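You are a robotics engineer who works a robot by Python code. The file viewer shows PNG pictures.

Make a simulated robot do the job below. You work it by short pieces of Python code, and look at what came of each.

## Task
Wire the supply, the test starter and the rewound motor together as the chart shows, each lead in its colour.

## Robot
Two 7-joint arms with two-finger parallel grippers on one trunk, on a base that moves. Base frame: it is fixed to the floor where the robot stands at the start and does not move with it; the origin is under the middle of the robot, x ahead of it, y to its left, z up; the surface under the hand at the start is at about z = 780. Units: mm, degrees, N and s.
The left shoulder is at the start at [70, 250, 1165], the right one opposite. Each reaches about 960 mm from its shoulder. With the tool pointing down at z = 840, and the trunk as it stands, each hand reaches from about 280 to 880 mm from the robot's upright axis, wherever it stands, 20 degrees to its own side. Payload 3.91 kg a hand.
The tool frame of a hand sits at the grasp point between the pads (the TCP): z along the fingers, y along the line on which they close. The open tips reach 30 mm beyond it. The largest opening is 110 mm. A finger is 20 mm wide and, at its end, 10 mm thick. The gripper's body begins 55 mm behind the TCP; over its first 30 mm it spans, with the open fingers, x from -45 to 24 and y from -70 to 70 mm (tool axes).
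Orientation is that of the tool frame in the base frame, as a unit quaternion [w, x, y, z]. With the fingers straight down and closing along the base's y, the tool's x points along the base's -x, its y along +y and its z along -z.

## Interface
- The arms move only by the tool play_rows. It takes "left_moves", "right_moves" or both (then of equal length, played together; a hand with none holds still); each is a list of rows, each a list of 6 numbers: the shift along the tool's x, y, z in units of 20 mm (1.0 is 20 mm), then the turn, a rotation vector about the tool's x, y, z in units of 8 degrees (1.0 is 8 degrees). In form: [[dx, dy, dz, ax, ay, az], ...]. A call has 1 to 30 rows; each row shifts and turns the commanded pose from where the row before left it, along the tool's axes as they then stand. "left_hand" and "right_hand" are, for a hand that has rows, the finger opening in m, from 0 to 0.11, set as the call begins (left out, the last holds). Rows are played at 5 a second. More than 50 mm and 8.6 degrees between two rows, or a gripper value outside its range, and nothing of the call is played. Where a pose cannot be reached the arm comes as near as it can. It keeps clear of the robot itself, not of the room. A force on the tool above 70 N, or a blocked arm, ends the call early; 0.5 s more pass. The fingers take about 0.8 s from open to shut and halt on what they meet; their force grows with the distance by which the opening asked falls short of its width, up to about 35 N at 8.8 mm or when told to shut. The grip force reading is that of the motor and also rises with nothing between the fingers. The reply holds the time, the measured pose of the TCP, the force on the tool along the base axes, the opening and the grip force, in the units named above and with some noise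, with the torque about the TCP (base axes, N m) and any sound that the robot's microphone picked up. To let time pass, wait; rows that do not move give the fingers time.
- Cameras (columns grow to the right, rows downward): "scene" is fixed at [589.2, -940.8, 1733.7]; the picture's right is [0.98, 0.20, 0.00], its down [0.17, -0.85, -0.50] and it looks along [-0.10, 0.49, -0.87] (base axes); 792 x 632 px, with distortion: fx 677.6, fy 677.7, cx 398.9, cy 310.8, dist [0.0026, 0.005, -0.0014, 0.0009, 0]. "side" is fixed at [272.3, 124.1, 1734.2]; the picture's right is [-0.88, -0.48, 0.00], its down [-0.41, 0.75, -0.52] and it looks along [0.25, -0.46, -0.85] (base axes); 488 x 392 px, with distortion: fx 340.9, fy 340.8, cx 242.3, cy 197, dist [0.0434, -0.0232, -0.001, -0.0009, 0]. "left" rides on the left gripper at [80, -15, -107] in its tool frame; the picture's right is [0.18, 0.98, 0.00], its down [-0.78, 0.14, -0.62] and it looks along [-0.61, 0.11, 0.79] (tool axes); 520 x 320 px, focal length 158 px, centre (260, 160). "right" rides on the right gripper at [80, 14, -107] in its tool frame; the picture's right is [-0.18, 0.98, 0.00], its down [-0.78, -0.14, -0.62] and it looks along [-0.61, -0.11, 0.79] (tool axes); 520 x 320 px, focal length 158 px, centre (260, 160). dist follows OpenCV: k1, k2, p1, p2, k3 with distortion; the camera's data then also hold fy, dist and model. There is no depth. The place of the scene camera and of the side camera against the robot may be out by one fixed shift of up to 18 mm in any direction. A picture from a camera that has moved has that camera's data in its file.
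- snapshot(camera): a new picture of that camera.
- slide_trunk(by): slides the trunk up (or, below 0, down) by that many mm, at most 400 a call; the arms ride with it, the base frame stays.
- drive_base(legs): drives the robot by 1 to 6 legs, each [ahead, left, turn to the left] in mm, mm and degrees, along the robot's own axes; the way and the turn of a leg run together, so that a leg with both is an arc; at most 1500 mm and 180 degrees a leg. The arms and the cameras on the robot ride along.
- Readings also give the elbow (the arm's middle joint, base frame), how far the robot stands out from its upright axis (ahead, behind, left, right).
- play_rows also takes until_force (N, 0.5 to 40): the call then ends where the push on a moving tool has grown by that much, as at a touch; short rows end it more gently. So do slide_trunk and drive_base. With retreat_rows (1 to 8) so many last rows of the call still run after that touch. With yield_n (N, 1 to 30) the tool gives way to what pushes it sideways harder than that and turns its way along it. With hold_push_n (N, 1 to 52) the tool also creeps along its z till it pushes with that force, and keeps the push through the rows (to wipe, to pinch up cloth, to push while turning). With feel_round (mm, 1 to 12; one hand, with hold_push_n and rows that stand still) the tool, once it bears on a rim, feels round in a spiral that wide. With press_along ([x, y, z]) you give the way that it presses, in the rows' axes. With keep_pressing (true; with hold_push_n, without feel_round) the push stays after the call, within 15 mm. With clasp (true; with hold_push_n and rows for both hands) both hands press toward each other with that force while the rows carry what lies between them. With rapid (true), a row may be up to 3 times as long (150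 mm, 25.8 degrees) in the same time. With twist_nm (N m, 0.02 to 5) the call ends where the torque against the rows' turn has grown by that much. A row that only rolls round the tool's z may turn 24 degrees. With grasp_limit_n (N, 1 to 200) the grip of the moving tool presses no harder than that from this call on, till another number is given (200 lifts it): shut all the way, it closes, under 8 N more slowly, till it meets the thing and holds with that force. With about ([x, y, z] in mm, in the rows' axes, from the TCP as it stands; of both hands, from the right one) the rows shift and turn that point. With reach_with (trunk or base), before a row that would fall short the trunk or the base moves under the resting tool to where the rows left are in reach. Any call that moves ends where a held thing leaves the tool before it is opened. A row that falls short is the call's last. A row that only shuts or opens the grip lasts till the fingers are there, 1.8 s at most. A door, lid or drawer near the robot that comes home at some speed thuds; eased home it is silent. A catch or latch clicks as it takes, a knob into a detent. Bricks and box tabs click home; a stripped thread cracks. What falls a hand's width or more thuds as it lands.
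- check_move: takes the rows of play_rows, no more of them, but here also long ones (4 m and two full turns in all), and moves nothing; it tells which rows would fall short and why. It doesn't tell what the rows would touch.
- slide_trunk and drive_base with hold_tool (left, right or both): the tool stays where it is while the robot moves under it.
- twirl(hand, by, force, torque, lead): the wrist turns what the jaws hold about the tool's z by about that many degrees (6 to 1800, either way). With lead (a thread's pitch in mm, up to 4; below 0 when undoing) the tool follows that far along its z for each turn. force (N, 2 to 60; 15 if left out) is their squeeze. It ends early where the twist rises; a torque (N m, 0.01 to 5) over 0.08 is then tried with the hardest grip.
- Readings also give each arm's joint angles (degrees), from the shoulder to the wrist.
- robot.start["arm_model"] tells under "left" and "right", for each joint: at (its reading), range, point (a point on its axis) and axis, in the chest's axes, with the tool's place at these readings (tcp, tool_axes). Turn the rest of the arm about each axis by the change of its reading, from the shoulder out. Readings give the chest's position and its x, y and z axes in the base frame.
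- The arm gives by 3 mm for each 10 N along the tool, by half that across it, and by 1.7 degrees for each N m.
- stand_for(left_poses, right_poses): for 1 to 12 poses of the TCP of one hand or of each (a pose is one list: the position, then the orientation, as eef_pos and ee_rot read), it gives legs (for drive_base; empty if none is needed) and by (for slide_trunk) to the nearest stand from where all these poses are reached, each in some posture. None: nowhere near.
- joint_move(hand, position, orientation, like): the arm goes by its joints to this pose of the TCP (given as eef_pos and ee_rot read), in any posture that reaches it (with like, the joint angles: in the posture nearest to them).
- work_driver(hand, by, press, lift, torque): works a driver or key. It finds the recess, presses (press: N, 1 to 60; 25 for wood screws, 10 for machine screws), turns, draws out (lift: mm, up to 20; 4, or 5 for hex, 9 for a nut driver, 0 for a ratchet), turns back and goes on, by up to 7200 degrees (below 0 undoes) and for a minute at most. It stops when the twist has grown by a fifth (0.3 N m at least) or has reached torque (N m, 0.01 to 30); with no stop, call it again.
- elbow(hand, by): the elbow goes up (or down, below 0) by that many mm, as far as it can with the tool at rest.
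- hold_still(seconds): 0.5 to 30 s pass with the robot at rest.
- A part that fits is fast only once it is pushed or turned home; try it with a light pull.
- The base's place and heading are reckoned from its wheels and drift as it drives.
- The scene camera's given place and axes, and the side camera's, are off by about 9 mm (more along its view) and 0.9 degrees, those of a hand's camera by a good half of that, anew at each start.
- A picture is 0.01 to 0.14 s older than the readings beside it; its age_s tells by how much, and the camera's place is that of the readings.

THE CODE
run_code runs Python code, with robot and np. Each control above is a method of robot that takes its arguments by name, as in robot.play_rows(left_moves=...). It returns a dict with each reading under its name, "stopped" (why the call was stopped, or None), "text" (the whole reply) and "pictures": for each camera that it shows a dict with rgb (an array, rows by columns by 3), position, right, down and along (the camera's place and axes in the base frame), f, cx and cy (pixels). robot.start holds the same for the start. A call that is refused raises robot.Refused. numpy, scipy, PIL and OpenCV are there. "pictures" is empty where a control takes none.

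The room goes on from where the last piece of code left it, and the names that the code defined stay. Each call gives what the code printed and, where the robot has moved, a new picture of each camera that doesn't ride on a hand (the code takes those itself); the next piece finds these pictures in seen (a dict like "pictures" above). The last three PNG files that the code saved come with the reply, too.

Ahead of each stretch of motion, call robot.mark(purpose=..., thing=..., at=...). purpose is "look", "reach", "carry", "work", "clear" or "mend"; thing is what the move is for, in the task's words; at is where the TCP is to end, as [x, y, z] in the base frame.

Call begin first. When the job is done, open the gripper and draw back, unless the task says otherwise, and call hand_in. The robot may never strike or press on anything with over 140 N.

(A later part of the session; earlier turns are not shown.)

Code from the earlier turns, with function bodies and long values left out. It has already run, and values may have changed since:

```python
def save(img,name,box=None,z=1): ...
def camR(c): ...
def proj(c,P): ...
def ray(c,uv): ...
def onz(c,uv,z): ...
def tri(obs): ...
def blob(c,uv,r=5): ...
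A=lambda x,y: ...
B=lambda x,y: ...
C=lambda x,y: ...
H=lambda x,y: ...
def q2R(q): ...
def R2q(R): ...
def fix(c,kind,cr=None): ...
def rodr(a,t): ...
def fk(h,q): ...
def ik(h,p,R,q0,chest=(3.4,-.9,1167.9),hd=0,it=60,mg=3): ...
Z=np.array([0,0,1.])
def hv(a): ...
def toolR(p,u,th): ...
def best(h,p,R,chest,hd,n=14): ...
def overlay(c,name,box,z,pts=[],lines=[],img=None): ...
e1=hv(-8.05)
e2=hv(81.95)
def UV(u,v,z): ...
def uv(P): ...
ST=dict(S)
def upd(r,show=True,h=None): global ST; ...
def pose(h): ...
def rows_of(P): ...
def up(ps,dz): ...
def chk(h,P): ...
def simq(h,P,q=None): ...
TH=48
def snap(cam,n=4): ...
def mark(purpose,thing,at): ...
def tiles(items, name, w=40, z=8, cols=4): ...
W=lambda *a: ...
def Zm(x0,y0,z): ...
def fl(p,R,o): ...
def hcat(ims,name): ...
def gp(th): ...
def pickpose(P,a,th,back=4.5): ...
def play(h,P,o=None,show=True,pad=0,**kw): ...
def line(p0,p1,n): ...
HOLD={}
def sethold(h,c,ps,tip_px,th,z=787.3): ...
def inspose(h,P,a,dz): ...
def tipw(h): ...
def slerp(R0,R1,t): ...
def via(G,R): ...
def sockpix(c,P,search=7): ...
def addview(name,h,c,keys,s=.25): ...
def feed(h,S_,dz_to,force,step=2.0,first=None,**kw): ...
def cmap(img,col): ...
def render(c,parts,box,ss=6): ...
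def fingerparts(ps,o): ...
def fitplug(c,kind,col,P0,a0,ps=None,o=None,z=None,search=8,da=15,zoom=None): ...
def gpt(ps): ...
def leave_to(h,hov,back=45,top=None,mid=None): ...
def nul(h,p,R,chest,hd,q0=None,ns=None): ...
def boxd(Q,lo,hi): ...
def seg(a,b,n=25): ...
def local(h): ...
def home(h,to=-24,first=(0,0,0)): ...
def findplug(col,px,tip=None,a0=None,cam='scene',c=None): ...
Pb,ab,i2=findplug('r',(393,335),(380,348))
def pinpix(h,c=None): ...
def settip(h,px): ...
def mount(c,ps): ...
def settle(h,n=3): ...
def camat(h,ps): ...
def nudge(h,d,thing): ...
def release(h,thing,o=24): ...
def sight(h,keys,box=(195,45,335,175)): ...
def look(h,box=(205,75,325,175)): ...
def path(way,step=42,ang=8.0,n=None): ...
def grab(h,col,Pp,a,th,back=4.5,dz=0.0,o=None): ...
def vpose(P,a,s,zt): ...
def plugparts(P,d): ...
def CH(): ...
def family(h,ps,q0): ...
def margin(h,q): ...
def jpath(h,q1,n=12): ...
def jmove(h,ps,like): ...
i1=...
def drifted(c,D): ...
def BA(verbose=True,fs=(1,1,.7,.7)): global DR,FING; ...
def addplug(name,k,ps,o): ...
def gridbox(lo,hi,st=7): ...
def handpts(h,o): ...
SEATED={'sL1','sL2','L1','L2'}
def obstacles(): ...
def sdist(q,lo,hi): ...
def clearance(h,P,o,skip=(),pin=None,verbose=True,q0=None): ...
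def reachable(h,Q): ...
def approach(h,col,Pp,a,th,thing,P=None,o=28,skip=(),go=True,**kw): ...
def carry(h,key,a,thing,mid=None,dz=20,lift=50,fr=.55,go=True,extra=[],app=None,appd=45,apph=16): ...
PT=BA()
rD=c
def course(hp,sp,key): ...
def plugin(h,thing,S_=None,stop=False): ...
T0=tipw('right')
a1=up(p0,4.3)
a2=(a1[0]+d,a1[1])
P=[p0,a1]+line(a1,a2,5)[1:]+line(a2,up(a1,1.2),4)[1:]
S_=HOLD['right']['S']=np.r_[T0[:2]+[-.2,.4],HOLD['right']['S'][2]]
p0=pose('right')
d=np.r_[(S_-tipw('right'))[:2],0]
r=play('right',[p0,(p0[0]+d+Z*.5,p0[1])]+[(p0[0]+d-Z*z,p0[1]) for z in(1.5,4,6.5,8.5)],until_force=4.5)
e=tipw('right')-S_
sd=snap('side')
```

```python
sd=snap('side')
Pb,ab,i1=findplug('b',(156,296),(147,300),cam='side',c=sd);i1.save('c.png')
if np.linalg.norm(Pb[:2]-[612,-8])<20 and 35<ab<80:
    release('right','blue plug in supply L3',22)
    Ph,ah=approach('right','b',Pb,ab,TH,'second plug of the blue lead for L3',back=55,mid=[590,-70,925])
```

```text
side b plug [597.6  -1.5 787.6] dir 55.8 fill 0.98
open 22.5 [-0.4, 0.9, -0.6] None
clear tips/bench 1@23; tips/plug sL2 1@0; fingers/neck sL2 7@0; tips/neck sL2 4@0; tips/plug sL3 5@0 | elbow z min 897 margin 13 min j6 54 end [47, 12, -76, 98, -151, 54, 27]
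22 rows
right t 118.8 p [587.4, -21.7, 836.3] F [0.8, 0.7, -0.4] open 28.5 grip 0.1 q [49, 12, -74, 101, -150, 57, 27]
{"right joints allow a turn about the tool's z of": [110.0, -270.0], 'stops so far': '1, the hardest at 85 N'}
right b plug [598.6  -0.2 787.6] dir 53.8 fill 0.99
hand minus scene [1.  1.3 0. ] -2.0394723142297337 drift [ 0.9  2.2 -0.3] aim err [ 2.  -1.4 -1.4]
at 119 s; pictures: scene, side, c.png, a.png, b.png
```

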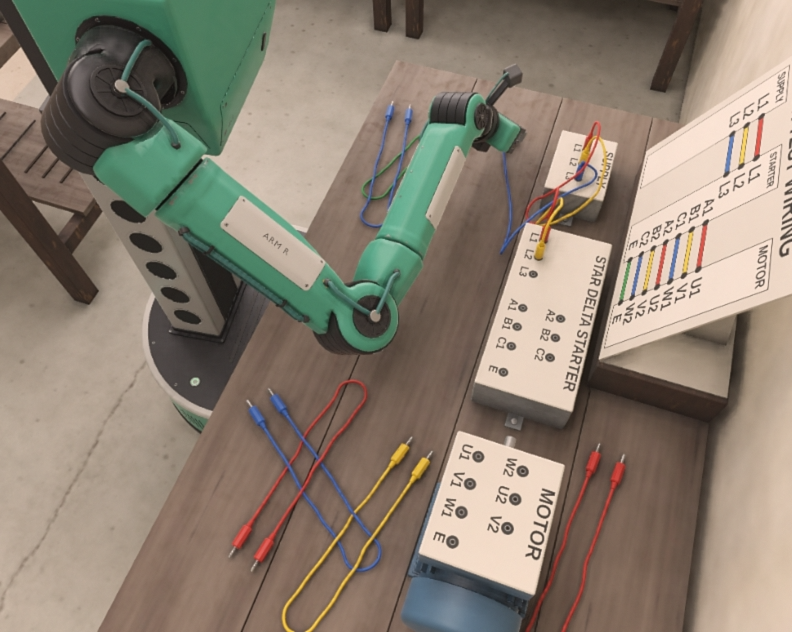

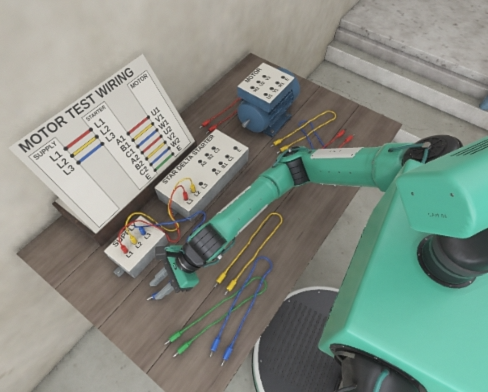

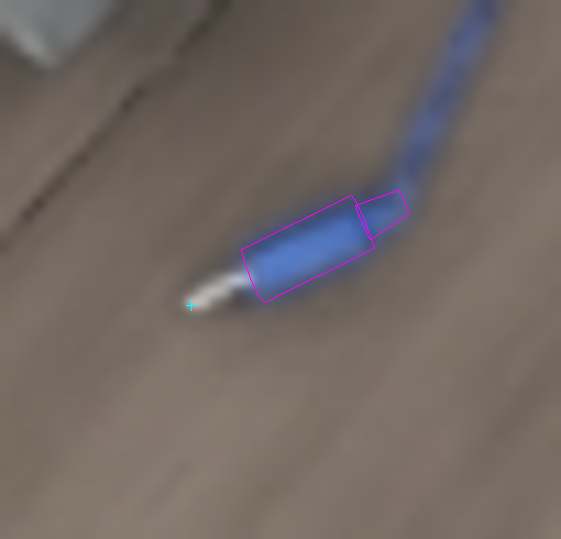

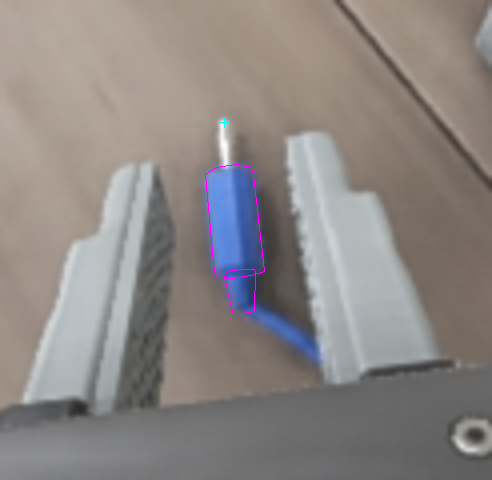

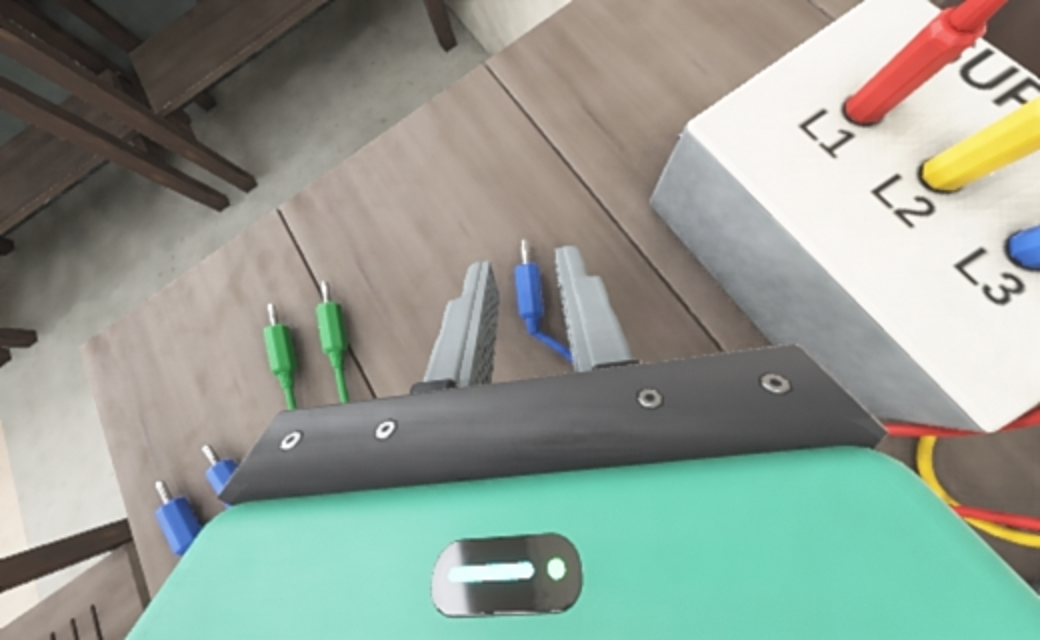

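```python
def sight(h,keys,box=(195,45,335,175)):
    c=settle(h);cf=fix(c,h);sc=snap('scene');sf=fix(sc,'scene');K=HOLD[h]['key'];HOLD[h]['hov']=c;HOLD[h]['hps']=pose(h);M={}
    for k in keys:
        if k in SEATED: continue
        u,q,rad,sd_=sockpix(cf,PT[k],5);print(k,'shift',u-proj(cf,PT[k])[0],'contrast %.0f r %.1f sd %.2f'%(q,rad,sd_))
        if q>30 and sd_<.3 and abs(rad-6.7)<.4:M[k]=u
    HOLD[h]['M']=M;HOLD[h]['tip0']=HOLD[h]['tip'].copy();t=pinpix(h)
    if np.linalg.norm(t-HOLD[h]['tip'])<1.8: HOLD[h]['tip']=t;print('pin fit taken')
    T=tipw(h);u=proj(sf,PT[K])[0].astype(int)
    i1=overlay(cf,None,box,6,pts=[PT[k] for k in M]+[T]);i2=overlay(sf,None,(u[0]-45,u[1]-55,u[0]+45,u[1]+40),8,lines=[[T,T+Z*45]])
    hcat([i1,i2],'a.png');save(c,'b.png',z=2);print('tip-socket',T-PT[K],'drift',c['drift'])
YT=-.4
if grab('right','b',Ph,ah,TH,dz=-.3):
    if carry('right','L3',186,'blue lead to starter L3',mid=[560,-190,905],fr=.6,dz=18,appd=50,app=168,apph=16): sight('right',['L3','A1','B1','C1','A2'])
```

```text
F [0.2, 0.1, -0.5]
open 11.7 F [0.0, 0.08, -0.16] aim err [-0.3  0.3  1.3] drift [-0.3  1.6  1.5]
right b plug [597.6   0.6 787.6] dir 53.2 fill 0.99
tip in tool [16.8 -0.5 52.7] dir off -0.5161627257128814
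clear tips/bench 2@0; plug/bench 7@0; fingers/bench 16@0; tips/neck L2 15@23; plug/starter 18@23 | elbow z min 893 margin 11 min j6 55 end [94, 43, -112, 121, -142, 65, -91]
23 rows
right t 126.0 p [639.0, -334.6, 917.0] F [0.6, -0.6, 0.3] open 11.6 grip 35.1 q [94, 43, -112, 122, -143, 66, -90]
{"right joints allow a turn about the tool's z of": [310.0, -110.0], 'stops so far': '1, the hardest at 85 N'}
L3 shift [1.3 1.3] contrast 124 r 6.8 sd 0.11
A1 shift [2.4 1.3] contrast 129 r 6.8 sd 0.12
B1 shift [2.8 1.3] contrast 127 r 6.8 sd 0.14
C1 shift [3.1 1.1] contrast 123 r 6.8 sd 0.13
A2 shift [1.4 0.4] contrast 87 r 6.7 sd 0.18
pin px [259.6 109.2] tip in tool [17.5  0.2 53.4] cost 7.4
pin fit taken
tip-socket [ 0.5  3.  15.2] drift [ 0.5  2.1 -0.8]
at 126 s; pictures: scene, side, c.png, a.png, b.png
```

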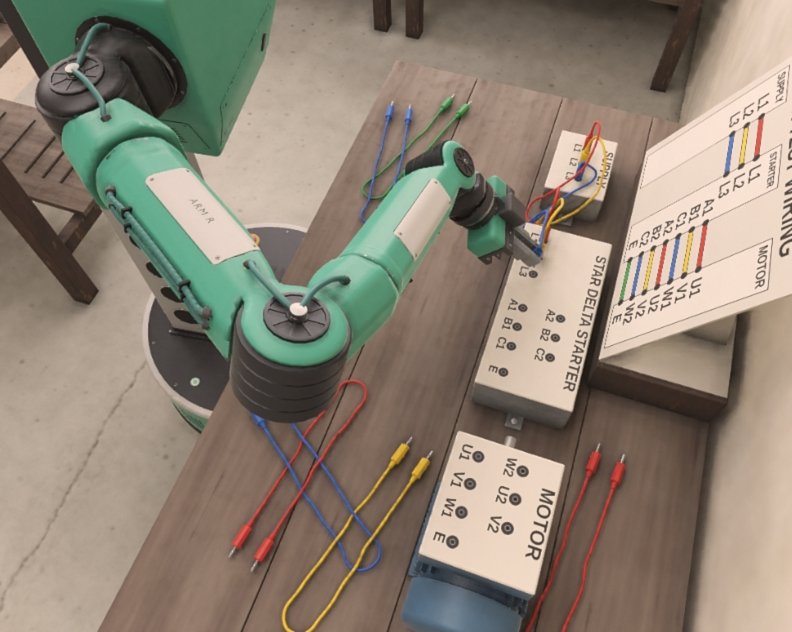

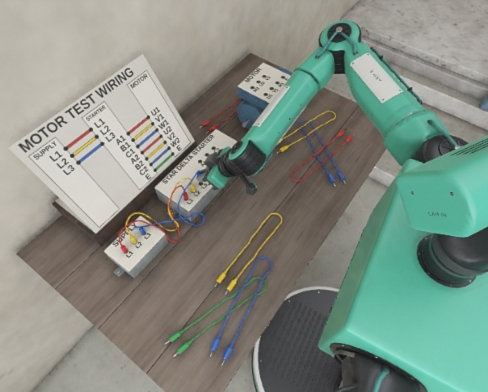

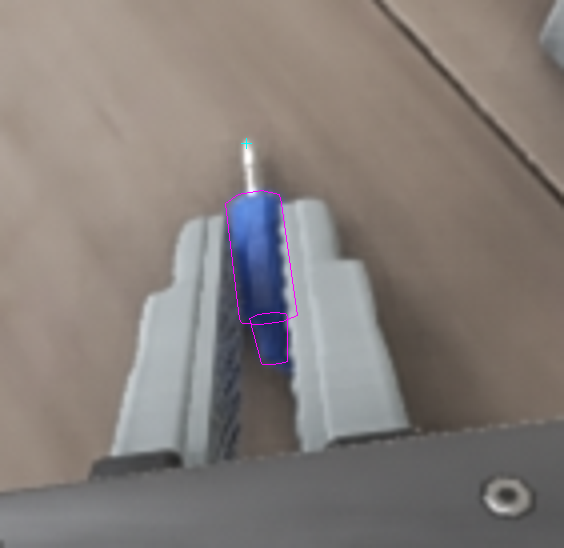

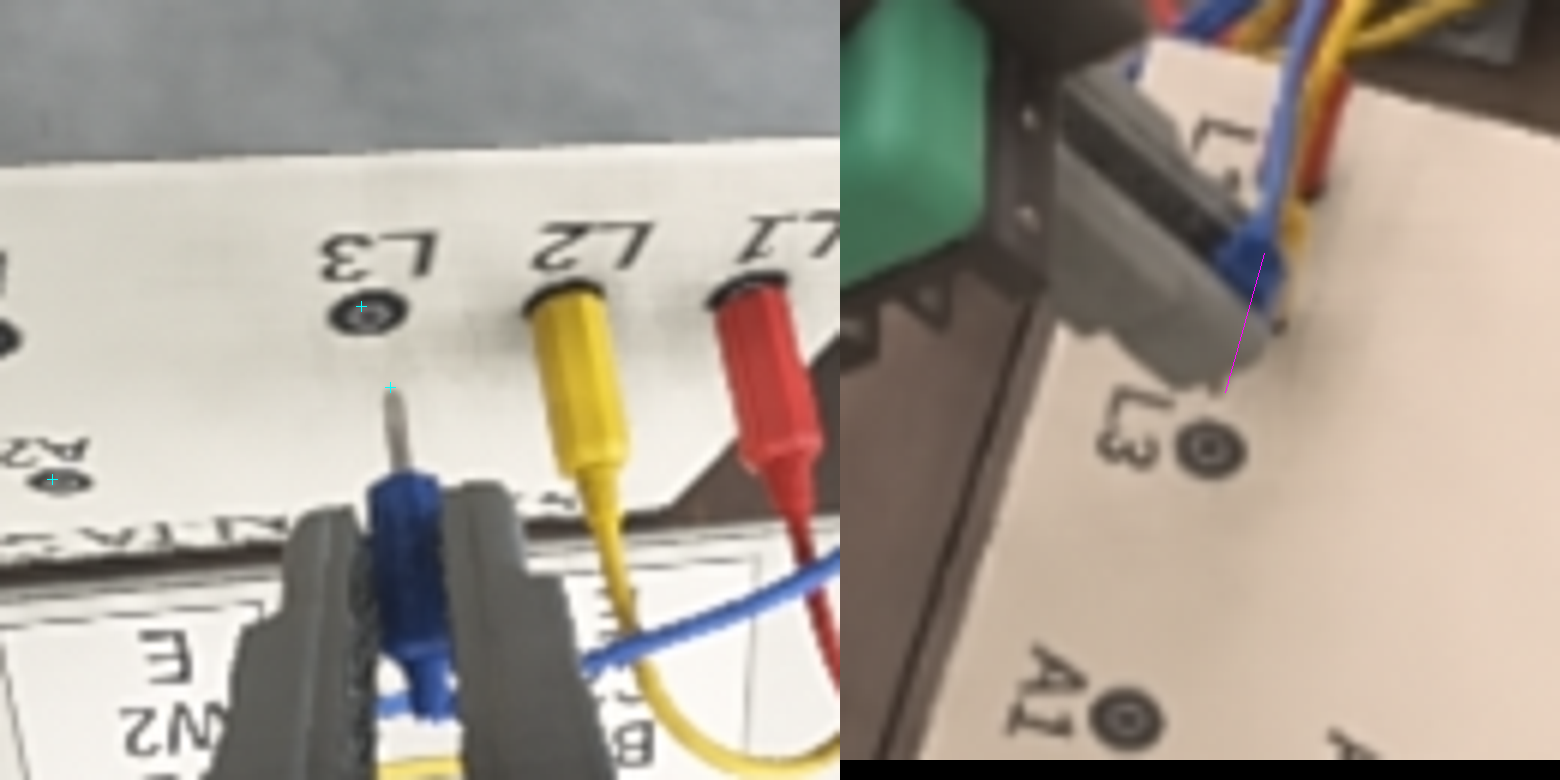

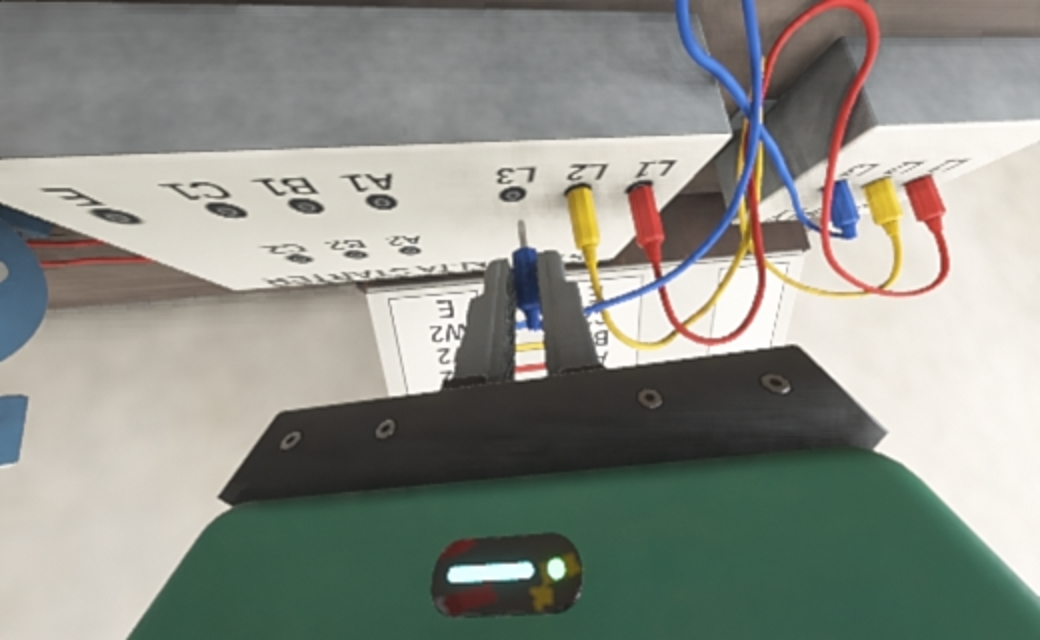

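```python
addview('rE','right',HOLD['right']['hov'],['L3','A1','B1','C1','E','A2','B2','C2']);addview('rD','right',rD,['sL3'])
PT=BA();HOLD['right']['tip']=pinpix('right')
print(plugin('right','push blue plug into starter L3'));look('right')
```

```text
L3 [256.   96.9] shift [1.3 1.3] contrast 124 r 6.8 sd 0.11
A1 [190.4 100.6] shift [2.4 1.3] contrast 129 r 6.8 sd 0.12
B1 [152.8 102.7] shift [2.8 1.3] contrast 127 r 6.8 sd 0.14
C1 [113.  104.9] shift [3.1 1.1] contrast 123 r 6.8 sd 0.13
E [ 58.  107.9] shift [3.9 1.2] contrast 107 r 6.8 sd 0.12
A2 [204.6 124.8] shift [1.4 0.4] contrast 87 r 6.7 sd 0.18
B2 [177.5 126.9] shift [1.5 0.4] contrast 83 r 6.6 sd 0.18
C2 [149.5 129. ] shift [2.1 0.6] contrast 77 r 6.6 sd 0.21
sL3 [245.9  63.8] shift [ 0.9 -0.8] contrast 147 r 6.7 sd 0.08
scene [-3.62, 5.35, 9.43, -0.51, 0.65, -0.36]
side [2.45, 3.42, 11.11, 0.07, -0.1, 0.13]
left [-1.37, 2.78, 4.57, 0.11, -0.57, -0.12]
right [-1.33, 2.65, 9.59, -0.23, 0.68, -0.56]
finger [ 0.7 -0.8 -0.6  0.9] drift [-0.1, 0.29, 0.21] cost 62.5 sc0:0.32/1.3 sd0:0.23/0.8 l0:0.38/1.5 r0:0.49/1.2 l1:0.21/0.4 r1:0.34/0.7 sd1:0.09/0.2 l5:0.04/0.1 l2:0.11/0.1 rB:0.39/0.7 rA:0.07/0.1 l9:0.21/0.4 rC:0.19/0.3 rE:0.06/0.1 rD:0.04/0.1 fing:0.45/1.2
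pin px [259.7 109.1] tip in tool [17.7  0.1 53.7] cost 7.7
socket offset [1.3 0.7 0.2] res 0.23
above [ 0.  -0.7  6.7] side shift [ 0.2  0.  -0.3 -0.1]
tip-socket [-0.2 -1.6 -7.5]
F [ 0.9  1.9 -2.5] stopped in row 6 (right hand):
tip-socket [  0.7  -2.6 -17.1]
F [-1.1, -0.4, 11.6] heard snap None
pull [-0.35, 0.91, 0.5] tip-socket [  0.7  -2.6 -17.1] heard None
True
at 132 s; pictures: scene, side, a.png
```

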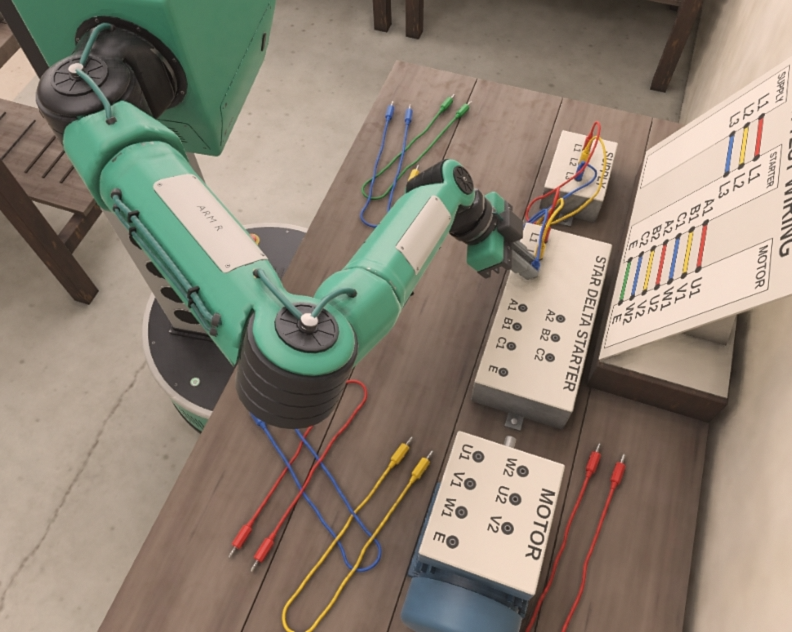

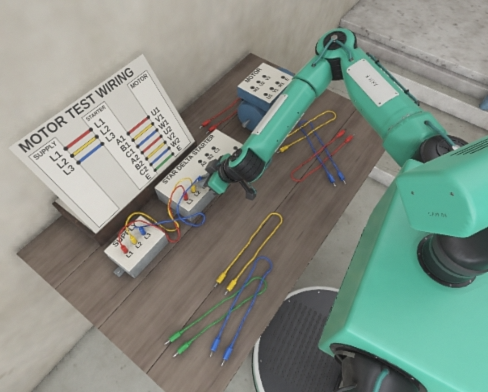

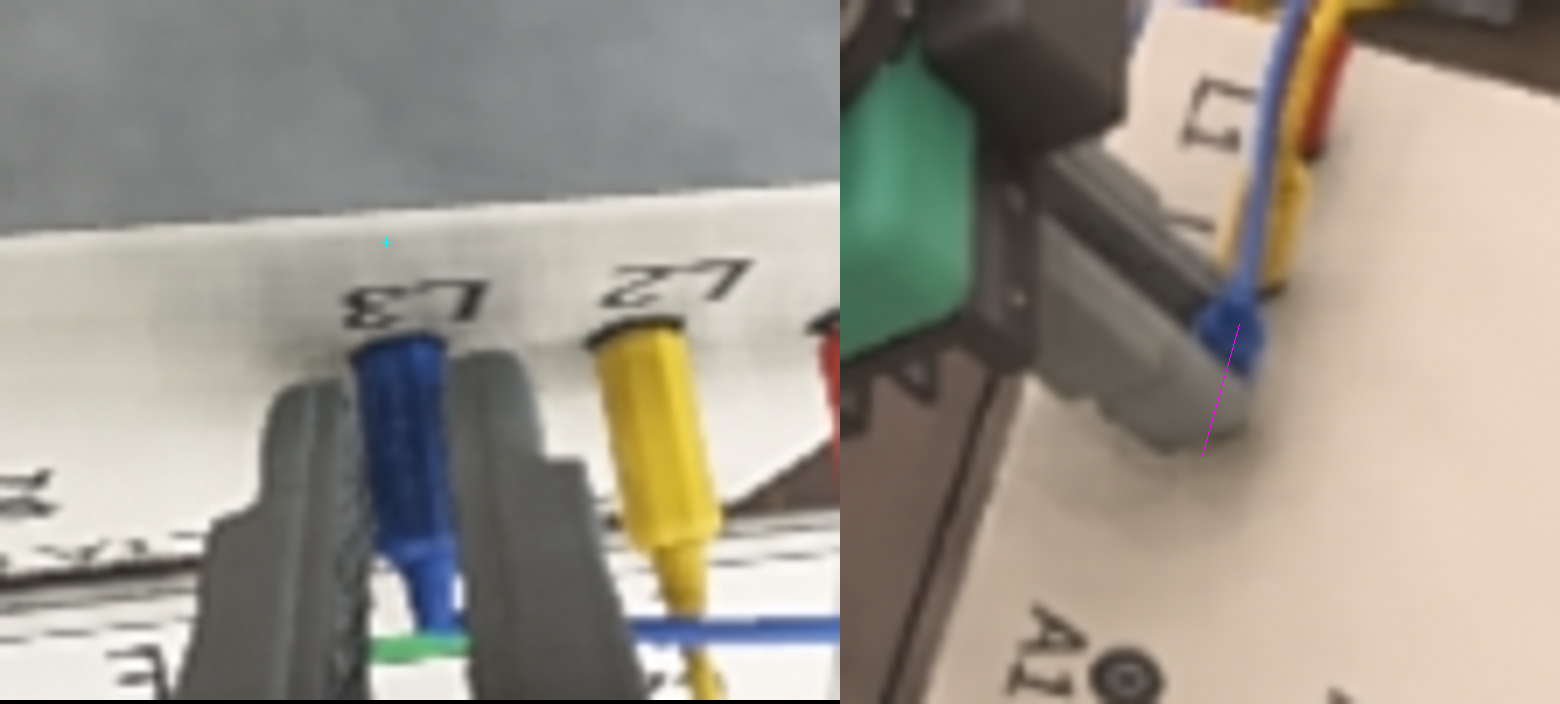

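```python
sc=snap('scene');R3={}
for k in('r3a','r3b'):
    P_,a_,im=fitplug(sc,'scene','r',PT[k],77,search=5,da=6);R3[k]=(P_,a_)
keep=dict(HOLD['right'])
def tipfor(th,back=4.5): s,c_=np.sin(np.radians(th)),np.cos(np.radians(th));return gp(th)+np.array([c_,0,s])*(30.3+back)+np.array([-s,0,c_])*1
for k,key in(('r3b','A2'),('r3a','U2')):
  for th in(18,24,30):
    g=pickpose(*R3[k],th);hov=up(g,28);p0=pose('right');Gb=gpt(p0)-p0[1][:,2]*55+Z*8
    P=path([p0,via(Gb,p0[1]),via([700,-470,1010],slerp(p0[1],hov[1],.6)),via(gpt(hov)+[-5,20,95],hov[1]),hov])
    print(k,th);clearance('right',P+[g],28);print('  reach',reachable('right',P+[g]))
    q=simq('right',P+[g])[-1][0]
    HOLD['right']=dict(keep,th=th,tip=tipfor(th,7))
    for a_ in(175,195):
        e_=inspose('right',PT[key],a_,-15.5);clearance('right',line(up(g,230),up(e_,150),10)+[e_],12,q0=q)
    HOLD['right']=keep
```

```text
scene r plug [ 781.9 -593.   787.6] dir 75.4 fill 0.98
scene r plug [ 816.3 -602.2  787.6] dir 75.5 fill 0.97
r3b 18
clear tips/bench 1@24; tips/plug L2 2@0; forearm/motor 17@24; tips/neck L2 5@0; tips/plug L3 5@0 | elbow z min 1089 margin 16 min j6 64 end [77, 37, -94, 39, -69, 71, -80]
  reach True
clear body/neck L3 11@11; body/starter 11@11; body/plug L3 12@11; camera/bench 12@11; tips/starter 3@11 | elbow z min 1198 margin 3 min j6 70 end [106, 23, -144, 114, -161, 77, -45]
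NOT CLEAR elbow/bench -20@11; forearm/bench -7@11; body/starter 11@11; camera/bench 12@11; tips/starter 3@11 | elbow z min 807 margin 3 min j6 44 end [6, 19, -9, 114, -161, 44, -169]
r3b 24
NOT CLEAR forearm/motor 9@24; tips/bench 1@24; tips/plug L2 2@0; body/motor body 14@24; tips/neck L2 5@0 | elbow z min 1084 margin 16 min j6 64 end [76, 37, -93, 36, -63, 71, -84]
  reach True
clear body/neck L3 11@11; tips/starter 3@11; body/plug L3 13@11; fingers/starter 11@11; body/starter 20@11 | elbow z min 1193 margin 3 min j6 68 end [107, 26, -144, 114, -161, 70, -48]
NOT CLEAR elbow/bench -30@11; forearm/bench -12@11; tips/starter 3@11; fingers/starter 11@11; body/starter 20@11 | elbow z min 808 margin 3 min j6 47 end [9, 22, -12, 115, -161, 52, -169]
r3b 30
NOT CLEAR forearm/motor 0@24; tips/bench 1@24; body/motor body 11@21; tips/plug L2 2@0; body/motor 15@23 | elbow z min 1077 margin 16 min j6 64 end [75, 38, -91, 34, -56, 71, -90]
  reach True
clear body/neck L3 12@11; tips/starter 4@11; body/plug L3 16@11; fingers/starter 15@11; body/starter 29@11 | elbow z min 1187 margin 3 min j6 64 end [108, 30, -144, 115, -161, 64, -51]
clear tips/starter 4@11; elbow/bench 35@11; fingers/starter 15@11; body/starter 29@11; body/neck L3 36@11 | elbow z min 878 margin 3 min j6 47 end [21, 40, -31, 115, -161, 53, -148]
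r3a 18
NOT CLEAR body/motor body 2@24; body/motor 4@24; forearm/motor 9@24; tips/bench 1@24; tips/plug L2 2@0 | elbow z min 1098 margin 16 min j6 64 end [78, 44, -96, 54, -71, 67, -72]
  reach True
clear body/motor 11@11; tips/motor 3@11; fingers/motor 9@11; body/motor body 40@11; tips/motor body 32@11 | elbow z min 1134 margin 3 min j6 26 end [130, 95, -144, 115, -161, 26, -110]
clear body/motor 11@11; tips/motor 3@11; fingers/motor 9@11; camera/motor 37@11; camera/motor body 38@11 | elbow z min 1161 margin 3 min j6 -21 end [-2, 97, -24, 105, -102, -9, -169]
r3a 24
NOT CLEAR forearm/motor 1@24; body/motor body -0@24; body/motor 2@23; tips/bench 1@24; tips/plug L2 2@0 | elbow z min 1094 margin 16 min j6 64 end [77, 45, -95, 52, -64, 66, -77]
  reach True
clear tips/motor 4@11; fingers/motor 12@11; body/motor 20@11; tips/motor body 33@11; fingers/motor body 41@11 | elbow z min 1151 margin 3 min j6 29 end [128, 92, -144, 114, -161, 29, -107]
clear tips/motor 4@11; fingers/motor 12@11; body/motor 20@11; camera/motor 40@11; tips/motor body 33@11 | elbow z min 1165 margin 3 min j6 -6 end [-11, 102, -17, 105, -105, -6, -161]
r3a 30
NOT CLEAR forearm/motor -9@24; body/motor body -2@24; body/motor 0@23; tips/bench 1@24; tips/plug L2 2@0 | elbow z min 1087 margin 16 min j6 64 end [75, 46, -93, 50, -58, 66, -83]
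  reach True
clear tips/motor 4@11; fingers/motor 15@11; body/motor 29@11; tips/motor body 34@11; fingers/motor body 44@11 | elbow z min 1158 margin 16 min j6 32 end [99, 90, -113, 114, -148, 32, -117]
clear tips/motor 4@11; fingers/motor 15@11; body/motor 29@11; tips/motor body 34@11; camera/motor 45@11 | elbow z min 1169 margin 3 min j6 -11 end [-20, 115, -15, 105, -99, -11, -156]
at 132 s; pictures: scene, side
```

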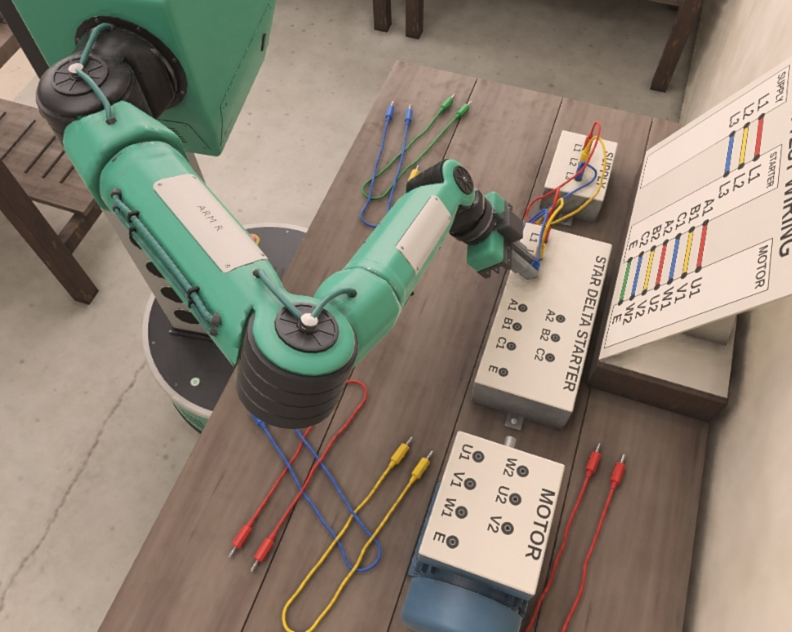

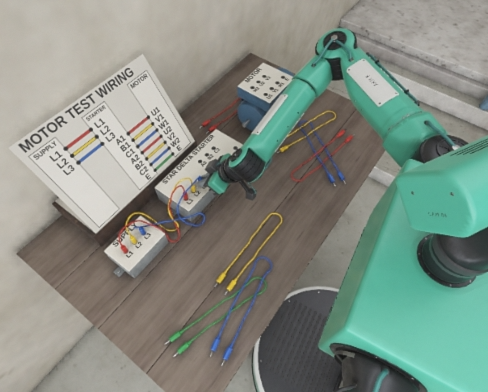

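```python
def flip(q): q=np.array(q,float);q[4]+=180;q[5]*=-1;q[6]+=180;q[[4,6]]=(q[[4,6]]+180)%360-180;return q
def jposes(h,q0,q1,n=24):
    ch,hd=CH();Rb=rodr(Z,np.radians(hd));P=[]
    for t in np.linspace(0,1,n):
        p,R,pts,_=fk(h,np.array(q0)+(np.array(q1)-q0)*t);P.append((Rb@p+ch,Rb@R,pts@Rb.T+ch))
    return P
def jclear(h,q0,q1,o):
    HP=np.vstack(list(handpts(h,o).values()));O=obstacles();out=[]
    for p,R,pts in jposes(h,q0,q1):
        ds={}
        for Q,rad in((HP@R.T+p,0),(seg(pts[3],pts[5]),44),(seg(pts[1],pts[3]),62)):
            q=np.c_[Q@e1,Q@e2,Q[:,2]]
            for k,b in O.items(): ds[k]=min(ds.get(k,1e9),sdist(q,*b).min()-rad)
            m=q[:,1]>-365-rad
            if m.any():ds['chart']=min(ds.get('chart',1e9),((835+.565*(q[m,2]-870)-q[m,0])*.87).min()-rad)
        k=min(ds,key=ds.get);out.append((ds[k],k,p))
    for d,k,p in out[::3]+out[-1:]: print('   ',p.round(),k,'%.0f'%d)
    return min(o_[0] for o_ in out)
th=21;g=pickpose(*R3['r3b'],th);pre=(g[0]+[-25,25,215],g[1])
HOLD['right']=dict(keep,th=th,tip=tipfor(th,7));e_=inspose('right',PT['A2'],175,-15.5)
for q,pts in family('right',pre,flip([77,37,-94,39,-69,71,-80]))[::3]:
    if pts[3,2]<1120 or margin('right',q)<10: continue
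    print(q.round(),pts[3].round());P=line(pre,up(g,90),3)+line(up(g,90),g,3)
    clearance('right',P,28,q0=q);q2=simq('right',P,q)[-1][0];clearance('right',line(g,up(g,150),3)+line(up(g,150),up(e_,90),12)+[e_],12,q0=q2)
HOLD['right']=keep
```

```text
[ 108.   44. -119.   59.  129.  -75.  110.] [ 407. -693. 1245.]
clear tips/bench 1@7; forearm/motor 19@7; body/motor body 18@6; body/motor 25@5; fingers/bench 21@7 | elbow z min 1120 margin 28 min j6 -75 end [84, 36, -116, 38, 134, -65, 94]
clear tips/bench 1@0; body/neck L3 11@17; body/plug L3 12@17; tips/starter 3@17; body/starter 15@17 | elbow z min 1120 margin 3 min j6 -74 end [101, 32, -144, 115, 0, -74, 135]
[ 95.  47. -93.  59. 111. -83. 116.] [ 407. -705. 1188.]
clear tips/bench 1@7; forearm/motor 13@7; body/motor body 18@6; body/motor 25@5; fingers/bench 21@7 | elbow z min 1086 margin 32 min j6 -83 end [76, 37, -93, 38, 114, -71, 98]
clear tips/bench 1@0; body/neck L3 11@17; forearm/motor 13@0; body/plug L3 12@17; tips/starter 3@17 | elbow z min 1086 margin 21 min j6 -81 end [89, 42, -126, 115, -4, -73, 119]
[ 82.  45. -66.  59.  94. -93. 118.] [ 413. -697. 1130.]
NOT CLEAR forearm/motor 5@7; tips/bench 1@7; body/motor body 18@6; body/motor 25@5; fingers/bench 21@7 | elbow z min 1048 margin 22 min j6 -93 end [68, 36, -67, 38, 93, -78, 100]
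NOT CLEAR forearm/motor 5@0; tips/bench 1@0; body/neck L3 11@17; body/plug L3 12@17; tips/starter 3@17 | elbow z min 1048 margin 22 min j6 -89 end [70, 48, -102, 115, -8, -72, 103]
at 132 s; pictures: none, as the robot has not moved
```

```python
th=20;g=pickpose(*R3['r3b'],th);pre=(g[0]+[-25,25,215],g[1])
q1=ik('right',*pre,[100,46,-103,59,118,-80,114],*CH())[0];print(q1.round())
p0=pose('right');Gb=gpt(p0)-p0[1][:,2]*55+Z*8
ret=via([615,-385,1030],p0[1]);PRet=path([p0,via(Gb,p0[1]),ret]);clearance('right',PRet,22)
q0=simq('right',PRet)[-1][0];print(jclear('right',q0,q1,28))
```

```text
[ 100.   46. -103.   59.  117.  -80.  114.]
clear tips/plug L3 2@0; fingers/neck L3 8@0; tips/plug L2 5@0; fingers/plug L3 8@0; tips/neck L3 6@0 | elbow z min 1157 margin 12 min j6 64 end [109, 56, -107, 132, -125, 70, -101]
    [ 594. -387. 1046.] neck L3 138
    [ 591. -331. 1033.] neck L3 119
    [ 630. -288. 1086.] neck L1 170
    [ 723. -304. 1157.] chart 164
    [ 829. -391. 1189.] chart 85
    [ 890. -509. 1156.] chart 8
    [ 883. -592. 1083.] wall 9
    [ 830. -604. 1029.] wall 41
    [ 790. -582. 1029.] wall 68
1.5414269920064498
at 132 s; pictures: none, as the robot has not moved
```

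```python
mid=(np.array([615,-455,1050.]),g[1])
for q,pts in family('right',mid,[100,60,-100,105,110,-80,110])[::2]:
    if margin('right',q)<12 or pts[3,2]<1150:continue
    hov=up(g,28);P2=path([mid,via(gpt(hov)+[-30,25,150],g[1]),via(gpt(hov)+[0,5,50],g[1]),hov])
    print(q.round(),pts[3].round());clearance('right',P2+[g],28,q0=q)
```

```text
[ 130.   54. -133.  107.  123.  -60.  141.] [ 315. -741. 1314.]
clear tips/bench 1@13; body/motor body 19@13; forearm/motor 22@13; body/motor 26@13; fingers/bench 21@13 | elbow z min 1131 margin 14 min j6 -69 end [86, 35, -123, 38, 139, -64, 93]
[ 119.   58. -117.  107.  115.  -67.  145.] [ 319. -759. 1263.]
clear tips/bench 1@13; forearm/motor 19@13; body/motor body 19@13; body/motor 26@13; fingers/bench 21@13 | elbow z min 1115 margin 27 min j6 -73 end [83, 36, -112, 38, 129, -66, 96]
[ 105.   61. -100.  107.  109.  -74.  148.] [ 324. -766. 1217.]
clear tips/bench 1@13; forearm/motor 16@13; body/motor body 19@13; body/motor 26@13; fingers/bench 21@13 | elbow z min 1095 margin 24 min j6 -78 end [79, 37, -99, 38, 117, -69, 98]
[ 92.  61. -82. 107. 103. -81. 150.] [ 330. -767. 1172.]
clear forearm/motor 11@13; tips/bench 1@13; body/motor body 19@13; body/motor 26@13; fingers/bench 21@13 | elbow z min 1073 margin 22 min j6 -84 end [74, 37, -84, 38, 105, -73, 100]
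at 132 s; pictures: none, as the robot has not moved
```

```python
q1=ik('right',*mid,[115,59,-112,107,113,-69,146],*CH())[0]
d=jclear('right',q0,q1,28);print(q1.round(),d)
if d>70:
    release('right','blue plug in starter L3',22)
    p0=pose('right');PRet=path([p0,via(Gb,p0[1]),ret]);mark('clear','blue plug in starter L3',ret[0]);r=play('right',PRet)
    d=jclear('right',ST['right_joint angles'],q1,28);print(d)
    if d>70 and not r['stopped']:
        mark('reach','first plug of the red lead for A2',g[0]);jmove('right',mid,q1);print(ST['right_elbow'],ST['chest position'])
```

```text
[ 594. -387. 1046.] neck L3 138
    [ 548. -329. 1031.] neck L3 145
    [ 534. -277. 1077.] neck L1 194
    [ 574. -261. 1146.] neck L3 216
    [ 650. -295. 1187.] chart 221
    [ 713. -363. 1171.] chart 178
    [ 723. -427. 1113.] chart 134
    [ 671. -456. 1059.] chart 147
    [ 615. -455. 1050.] starter 169
[ 115.   59. -112.  107.  113.  -69.  146.] 133.608678670067
open 22.4 [-0.5, -0.4, 0.1] None
right t 134.1 p [592.9, -389.8, 1044.9] F [-0.2, -0.6, -0.1] open 22.4 grip 0.0 q [109, 56, -107, 133, -124, 70, -101]
{"right joints allow a turn about the tool's z of": [320.0, -90.0], 'stops so far': '1, the hardest at 85 N'}
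    [ 590. -388. 1046.] neck L3 140
    [ 545. -329. 1030.] neck L3 147
    [ 531. -277. 1077.] neck L1 195
    [ 571. -261. 1145.] neck L3 216
    [ 647. -295. 1186.] chart 222
    [ 711. -363. 1170.] chart 179
    [ 721. -426. 1112.] chart 134
    [ 670. -456. 1057.] chart 147
    [ 614. -455. 1048.] starter 166
134.33434492841667
right t 140.4 p [614.2, -454.9, 1050.3] F [0.3, -0.4, -0.3] open 22.4 grip 0.1 q [111, 60, -107, 107, 111, -71, 148]
{'stops so far': '1, the hardest at 85 N'}
[320.6, -765.3, 1235.2] [53.3, -177.8, 1163.0]
at 140 s; pictures: scene, side
```

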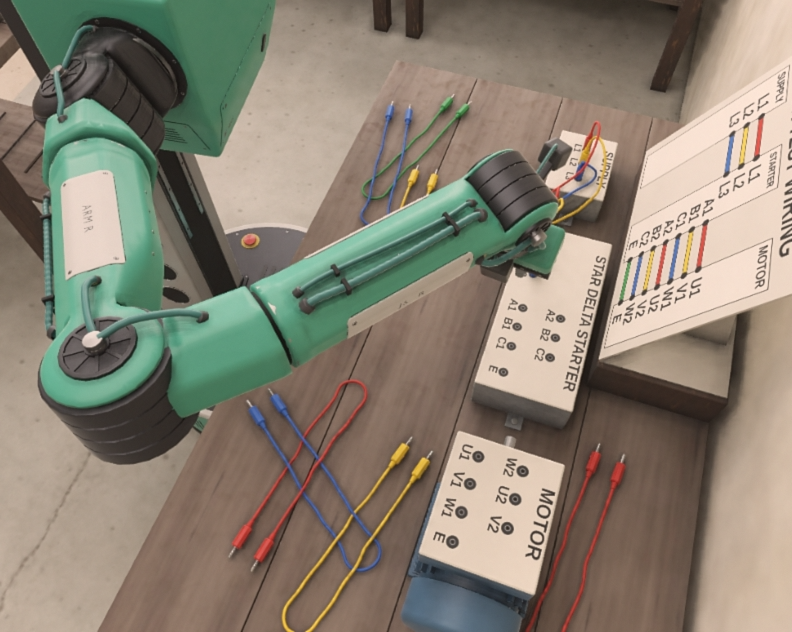

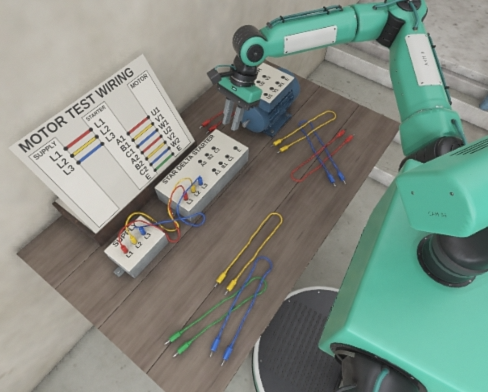

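```python
settle('right');hov=up(g,28)
P=path([pose('right'),via(gpt(hov)+[-30,25,150],g[1]),via(gpt(hov)+[0,5,50],g[1]),hov],step=36)
Ph,ah=approach('right','r',*R3['r3b'],th,'first plug of the red lead for A2',P=P)
print(ST['right_elbow'],ST['chest position'])
if Ph is not None: clearance('right',line(pose('right'),pickpose(Ph,ah,th,7),2),28)
```

```text
clear tips/bench 1@15; forearm/motor 17@15; body/motor body 19@15; body/motor 26@15; fingers/bench 21@15 | elbow z min 1102 margin 25 min j6 -76 end [81, 36, -104, 37, 122, -68, 97]
14 rows
right t 143.4 p [814.0, -609.2, 842.5] F [0.2, 0.6, -0.1] open 28.0 grip 0.1 q [83, 39, -104, 43, 120, -69, 100]
{"right joints allow a turn about the tool's z of": [70.0, -270.0], 'stops so far': '1, the hardest at 85 N'}
right r plug [ 816.5 -599.7  787.6] dir 75.1 fill 0.95
hand minus scene [0.2 2.5 0. ] -0.4118633931761053 drift [ 0.9  2.  -0.1] aim err [-0.1  0.2  0.9]
[438.7, -666.4, 1115.4] [56.3, -178.2, 1164.9]
clear tips/bench 1@2; forearm/motor 17@2; body/motor body 19@2; body/motor 26@2; fingers/bench 21@2 | elbow z min 1103 margin 37 min j6 -69 end [80, 37, -103, 39, 121, -68, 99]
at 143 s; pictures: scene, side, a.png, b.png
```

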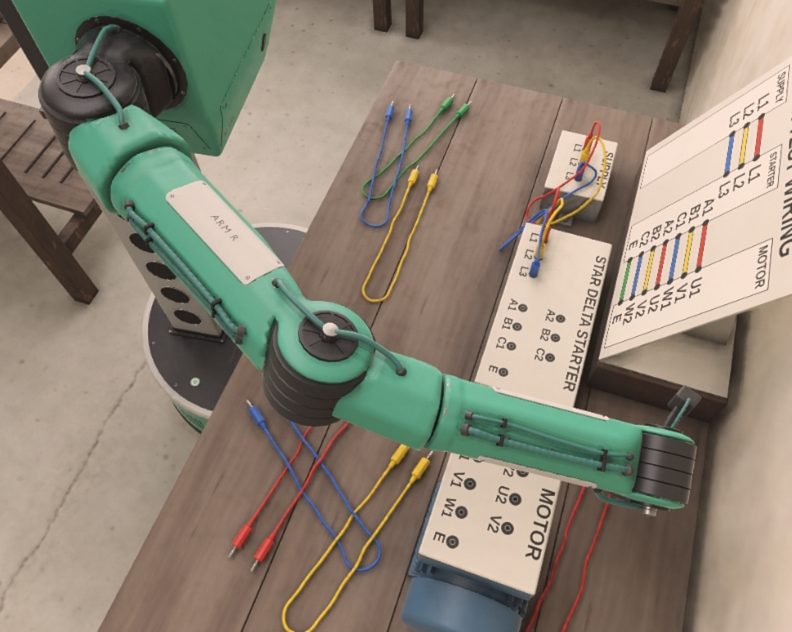

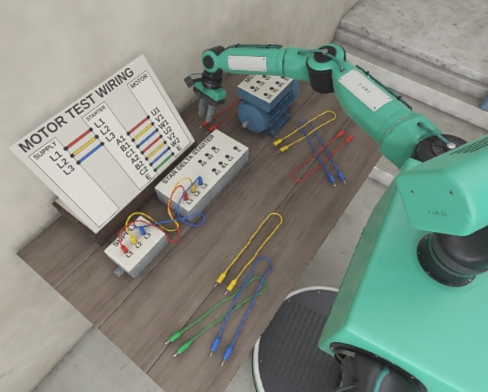

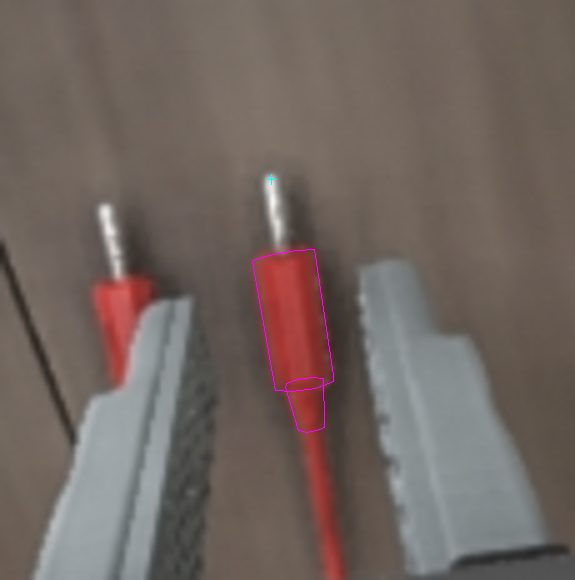

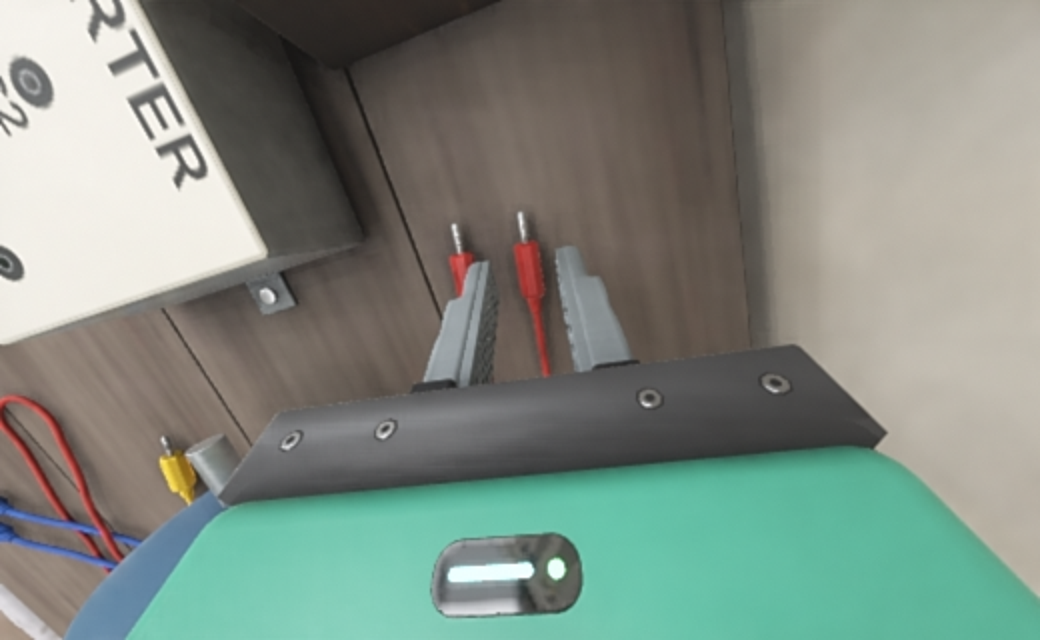

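```python
if grab('right','r',Ph,ah,th,back=9,dz=-.2):
    if carry('right','A2',176,'red lead to starter A2',lift=90,mid=[770,-515,985],fr=.45,dz=50,appd=12,app=240,apph=32): sight('right',['A2','B2','C2','A1','B1','C1'])
```

```text
F [-0.6, -0.8, -0.1]
open 11.5 F [0.16, 0.2, -0.05] aim err [ 2.1 -0.7  0.3] drift [ 1.3  0.9 -0.7]
right r plug [ 818.4 -599.8  787.6] dir 75.0 fill 0.95
tip in tool [29.2 -0.6 38.5] dir off -0.13242083693958762
clear tips/bench 1@0; plug/bench 6@0; forearm/motor 17@0; body/motor body 18@1; body/motor 25@0 | elbow z min 1103 margin 11 min j6 -72 end [105, 40, -136, 120, 3, -72, 124]
21 rows
right t 150.1 p [680.7, -402.5, 938.4] F [0.2, -0.7, -0.1] open 11.5 grip 35.1 q [94, 46, -122, 121, 0, -73, 113]
{"right joints allow a turn about the tool's z of": [170.0, -300.0], 'stops so far': '1, the hardest at 85 N'}
A2 shift [ 0.9 -1.5] contrast 127 r 6.7 sd 0.13
B2 shift [ 0.6 -1.6] contrast 125 r 6.7 sd 0.15
C2 shift [ 0.3 -1.6] contrast 117 r 6.7 sd 0.19
A1 shift [-1.   6.9] contrast 1 r 6.9 sd 0.48
B1 shift [ 1.2 -3.4] contrast 98 r 6.8 sd 0.38
C1 shift [-0.1 -3.4] contrast 139 r 6.8 sd 0.09
pin px [255.9  99.1] tip in tool [32.  -0.3 39.5] cost 35.2
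tip-socket [-1.7  0.7 48.2] drift [0.9 1.  0. ]
at 152 s; pictures: scene, side, c.png, a.png, b.png
```

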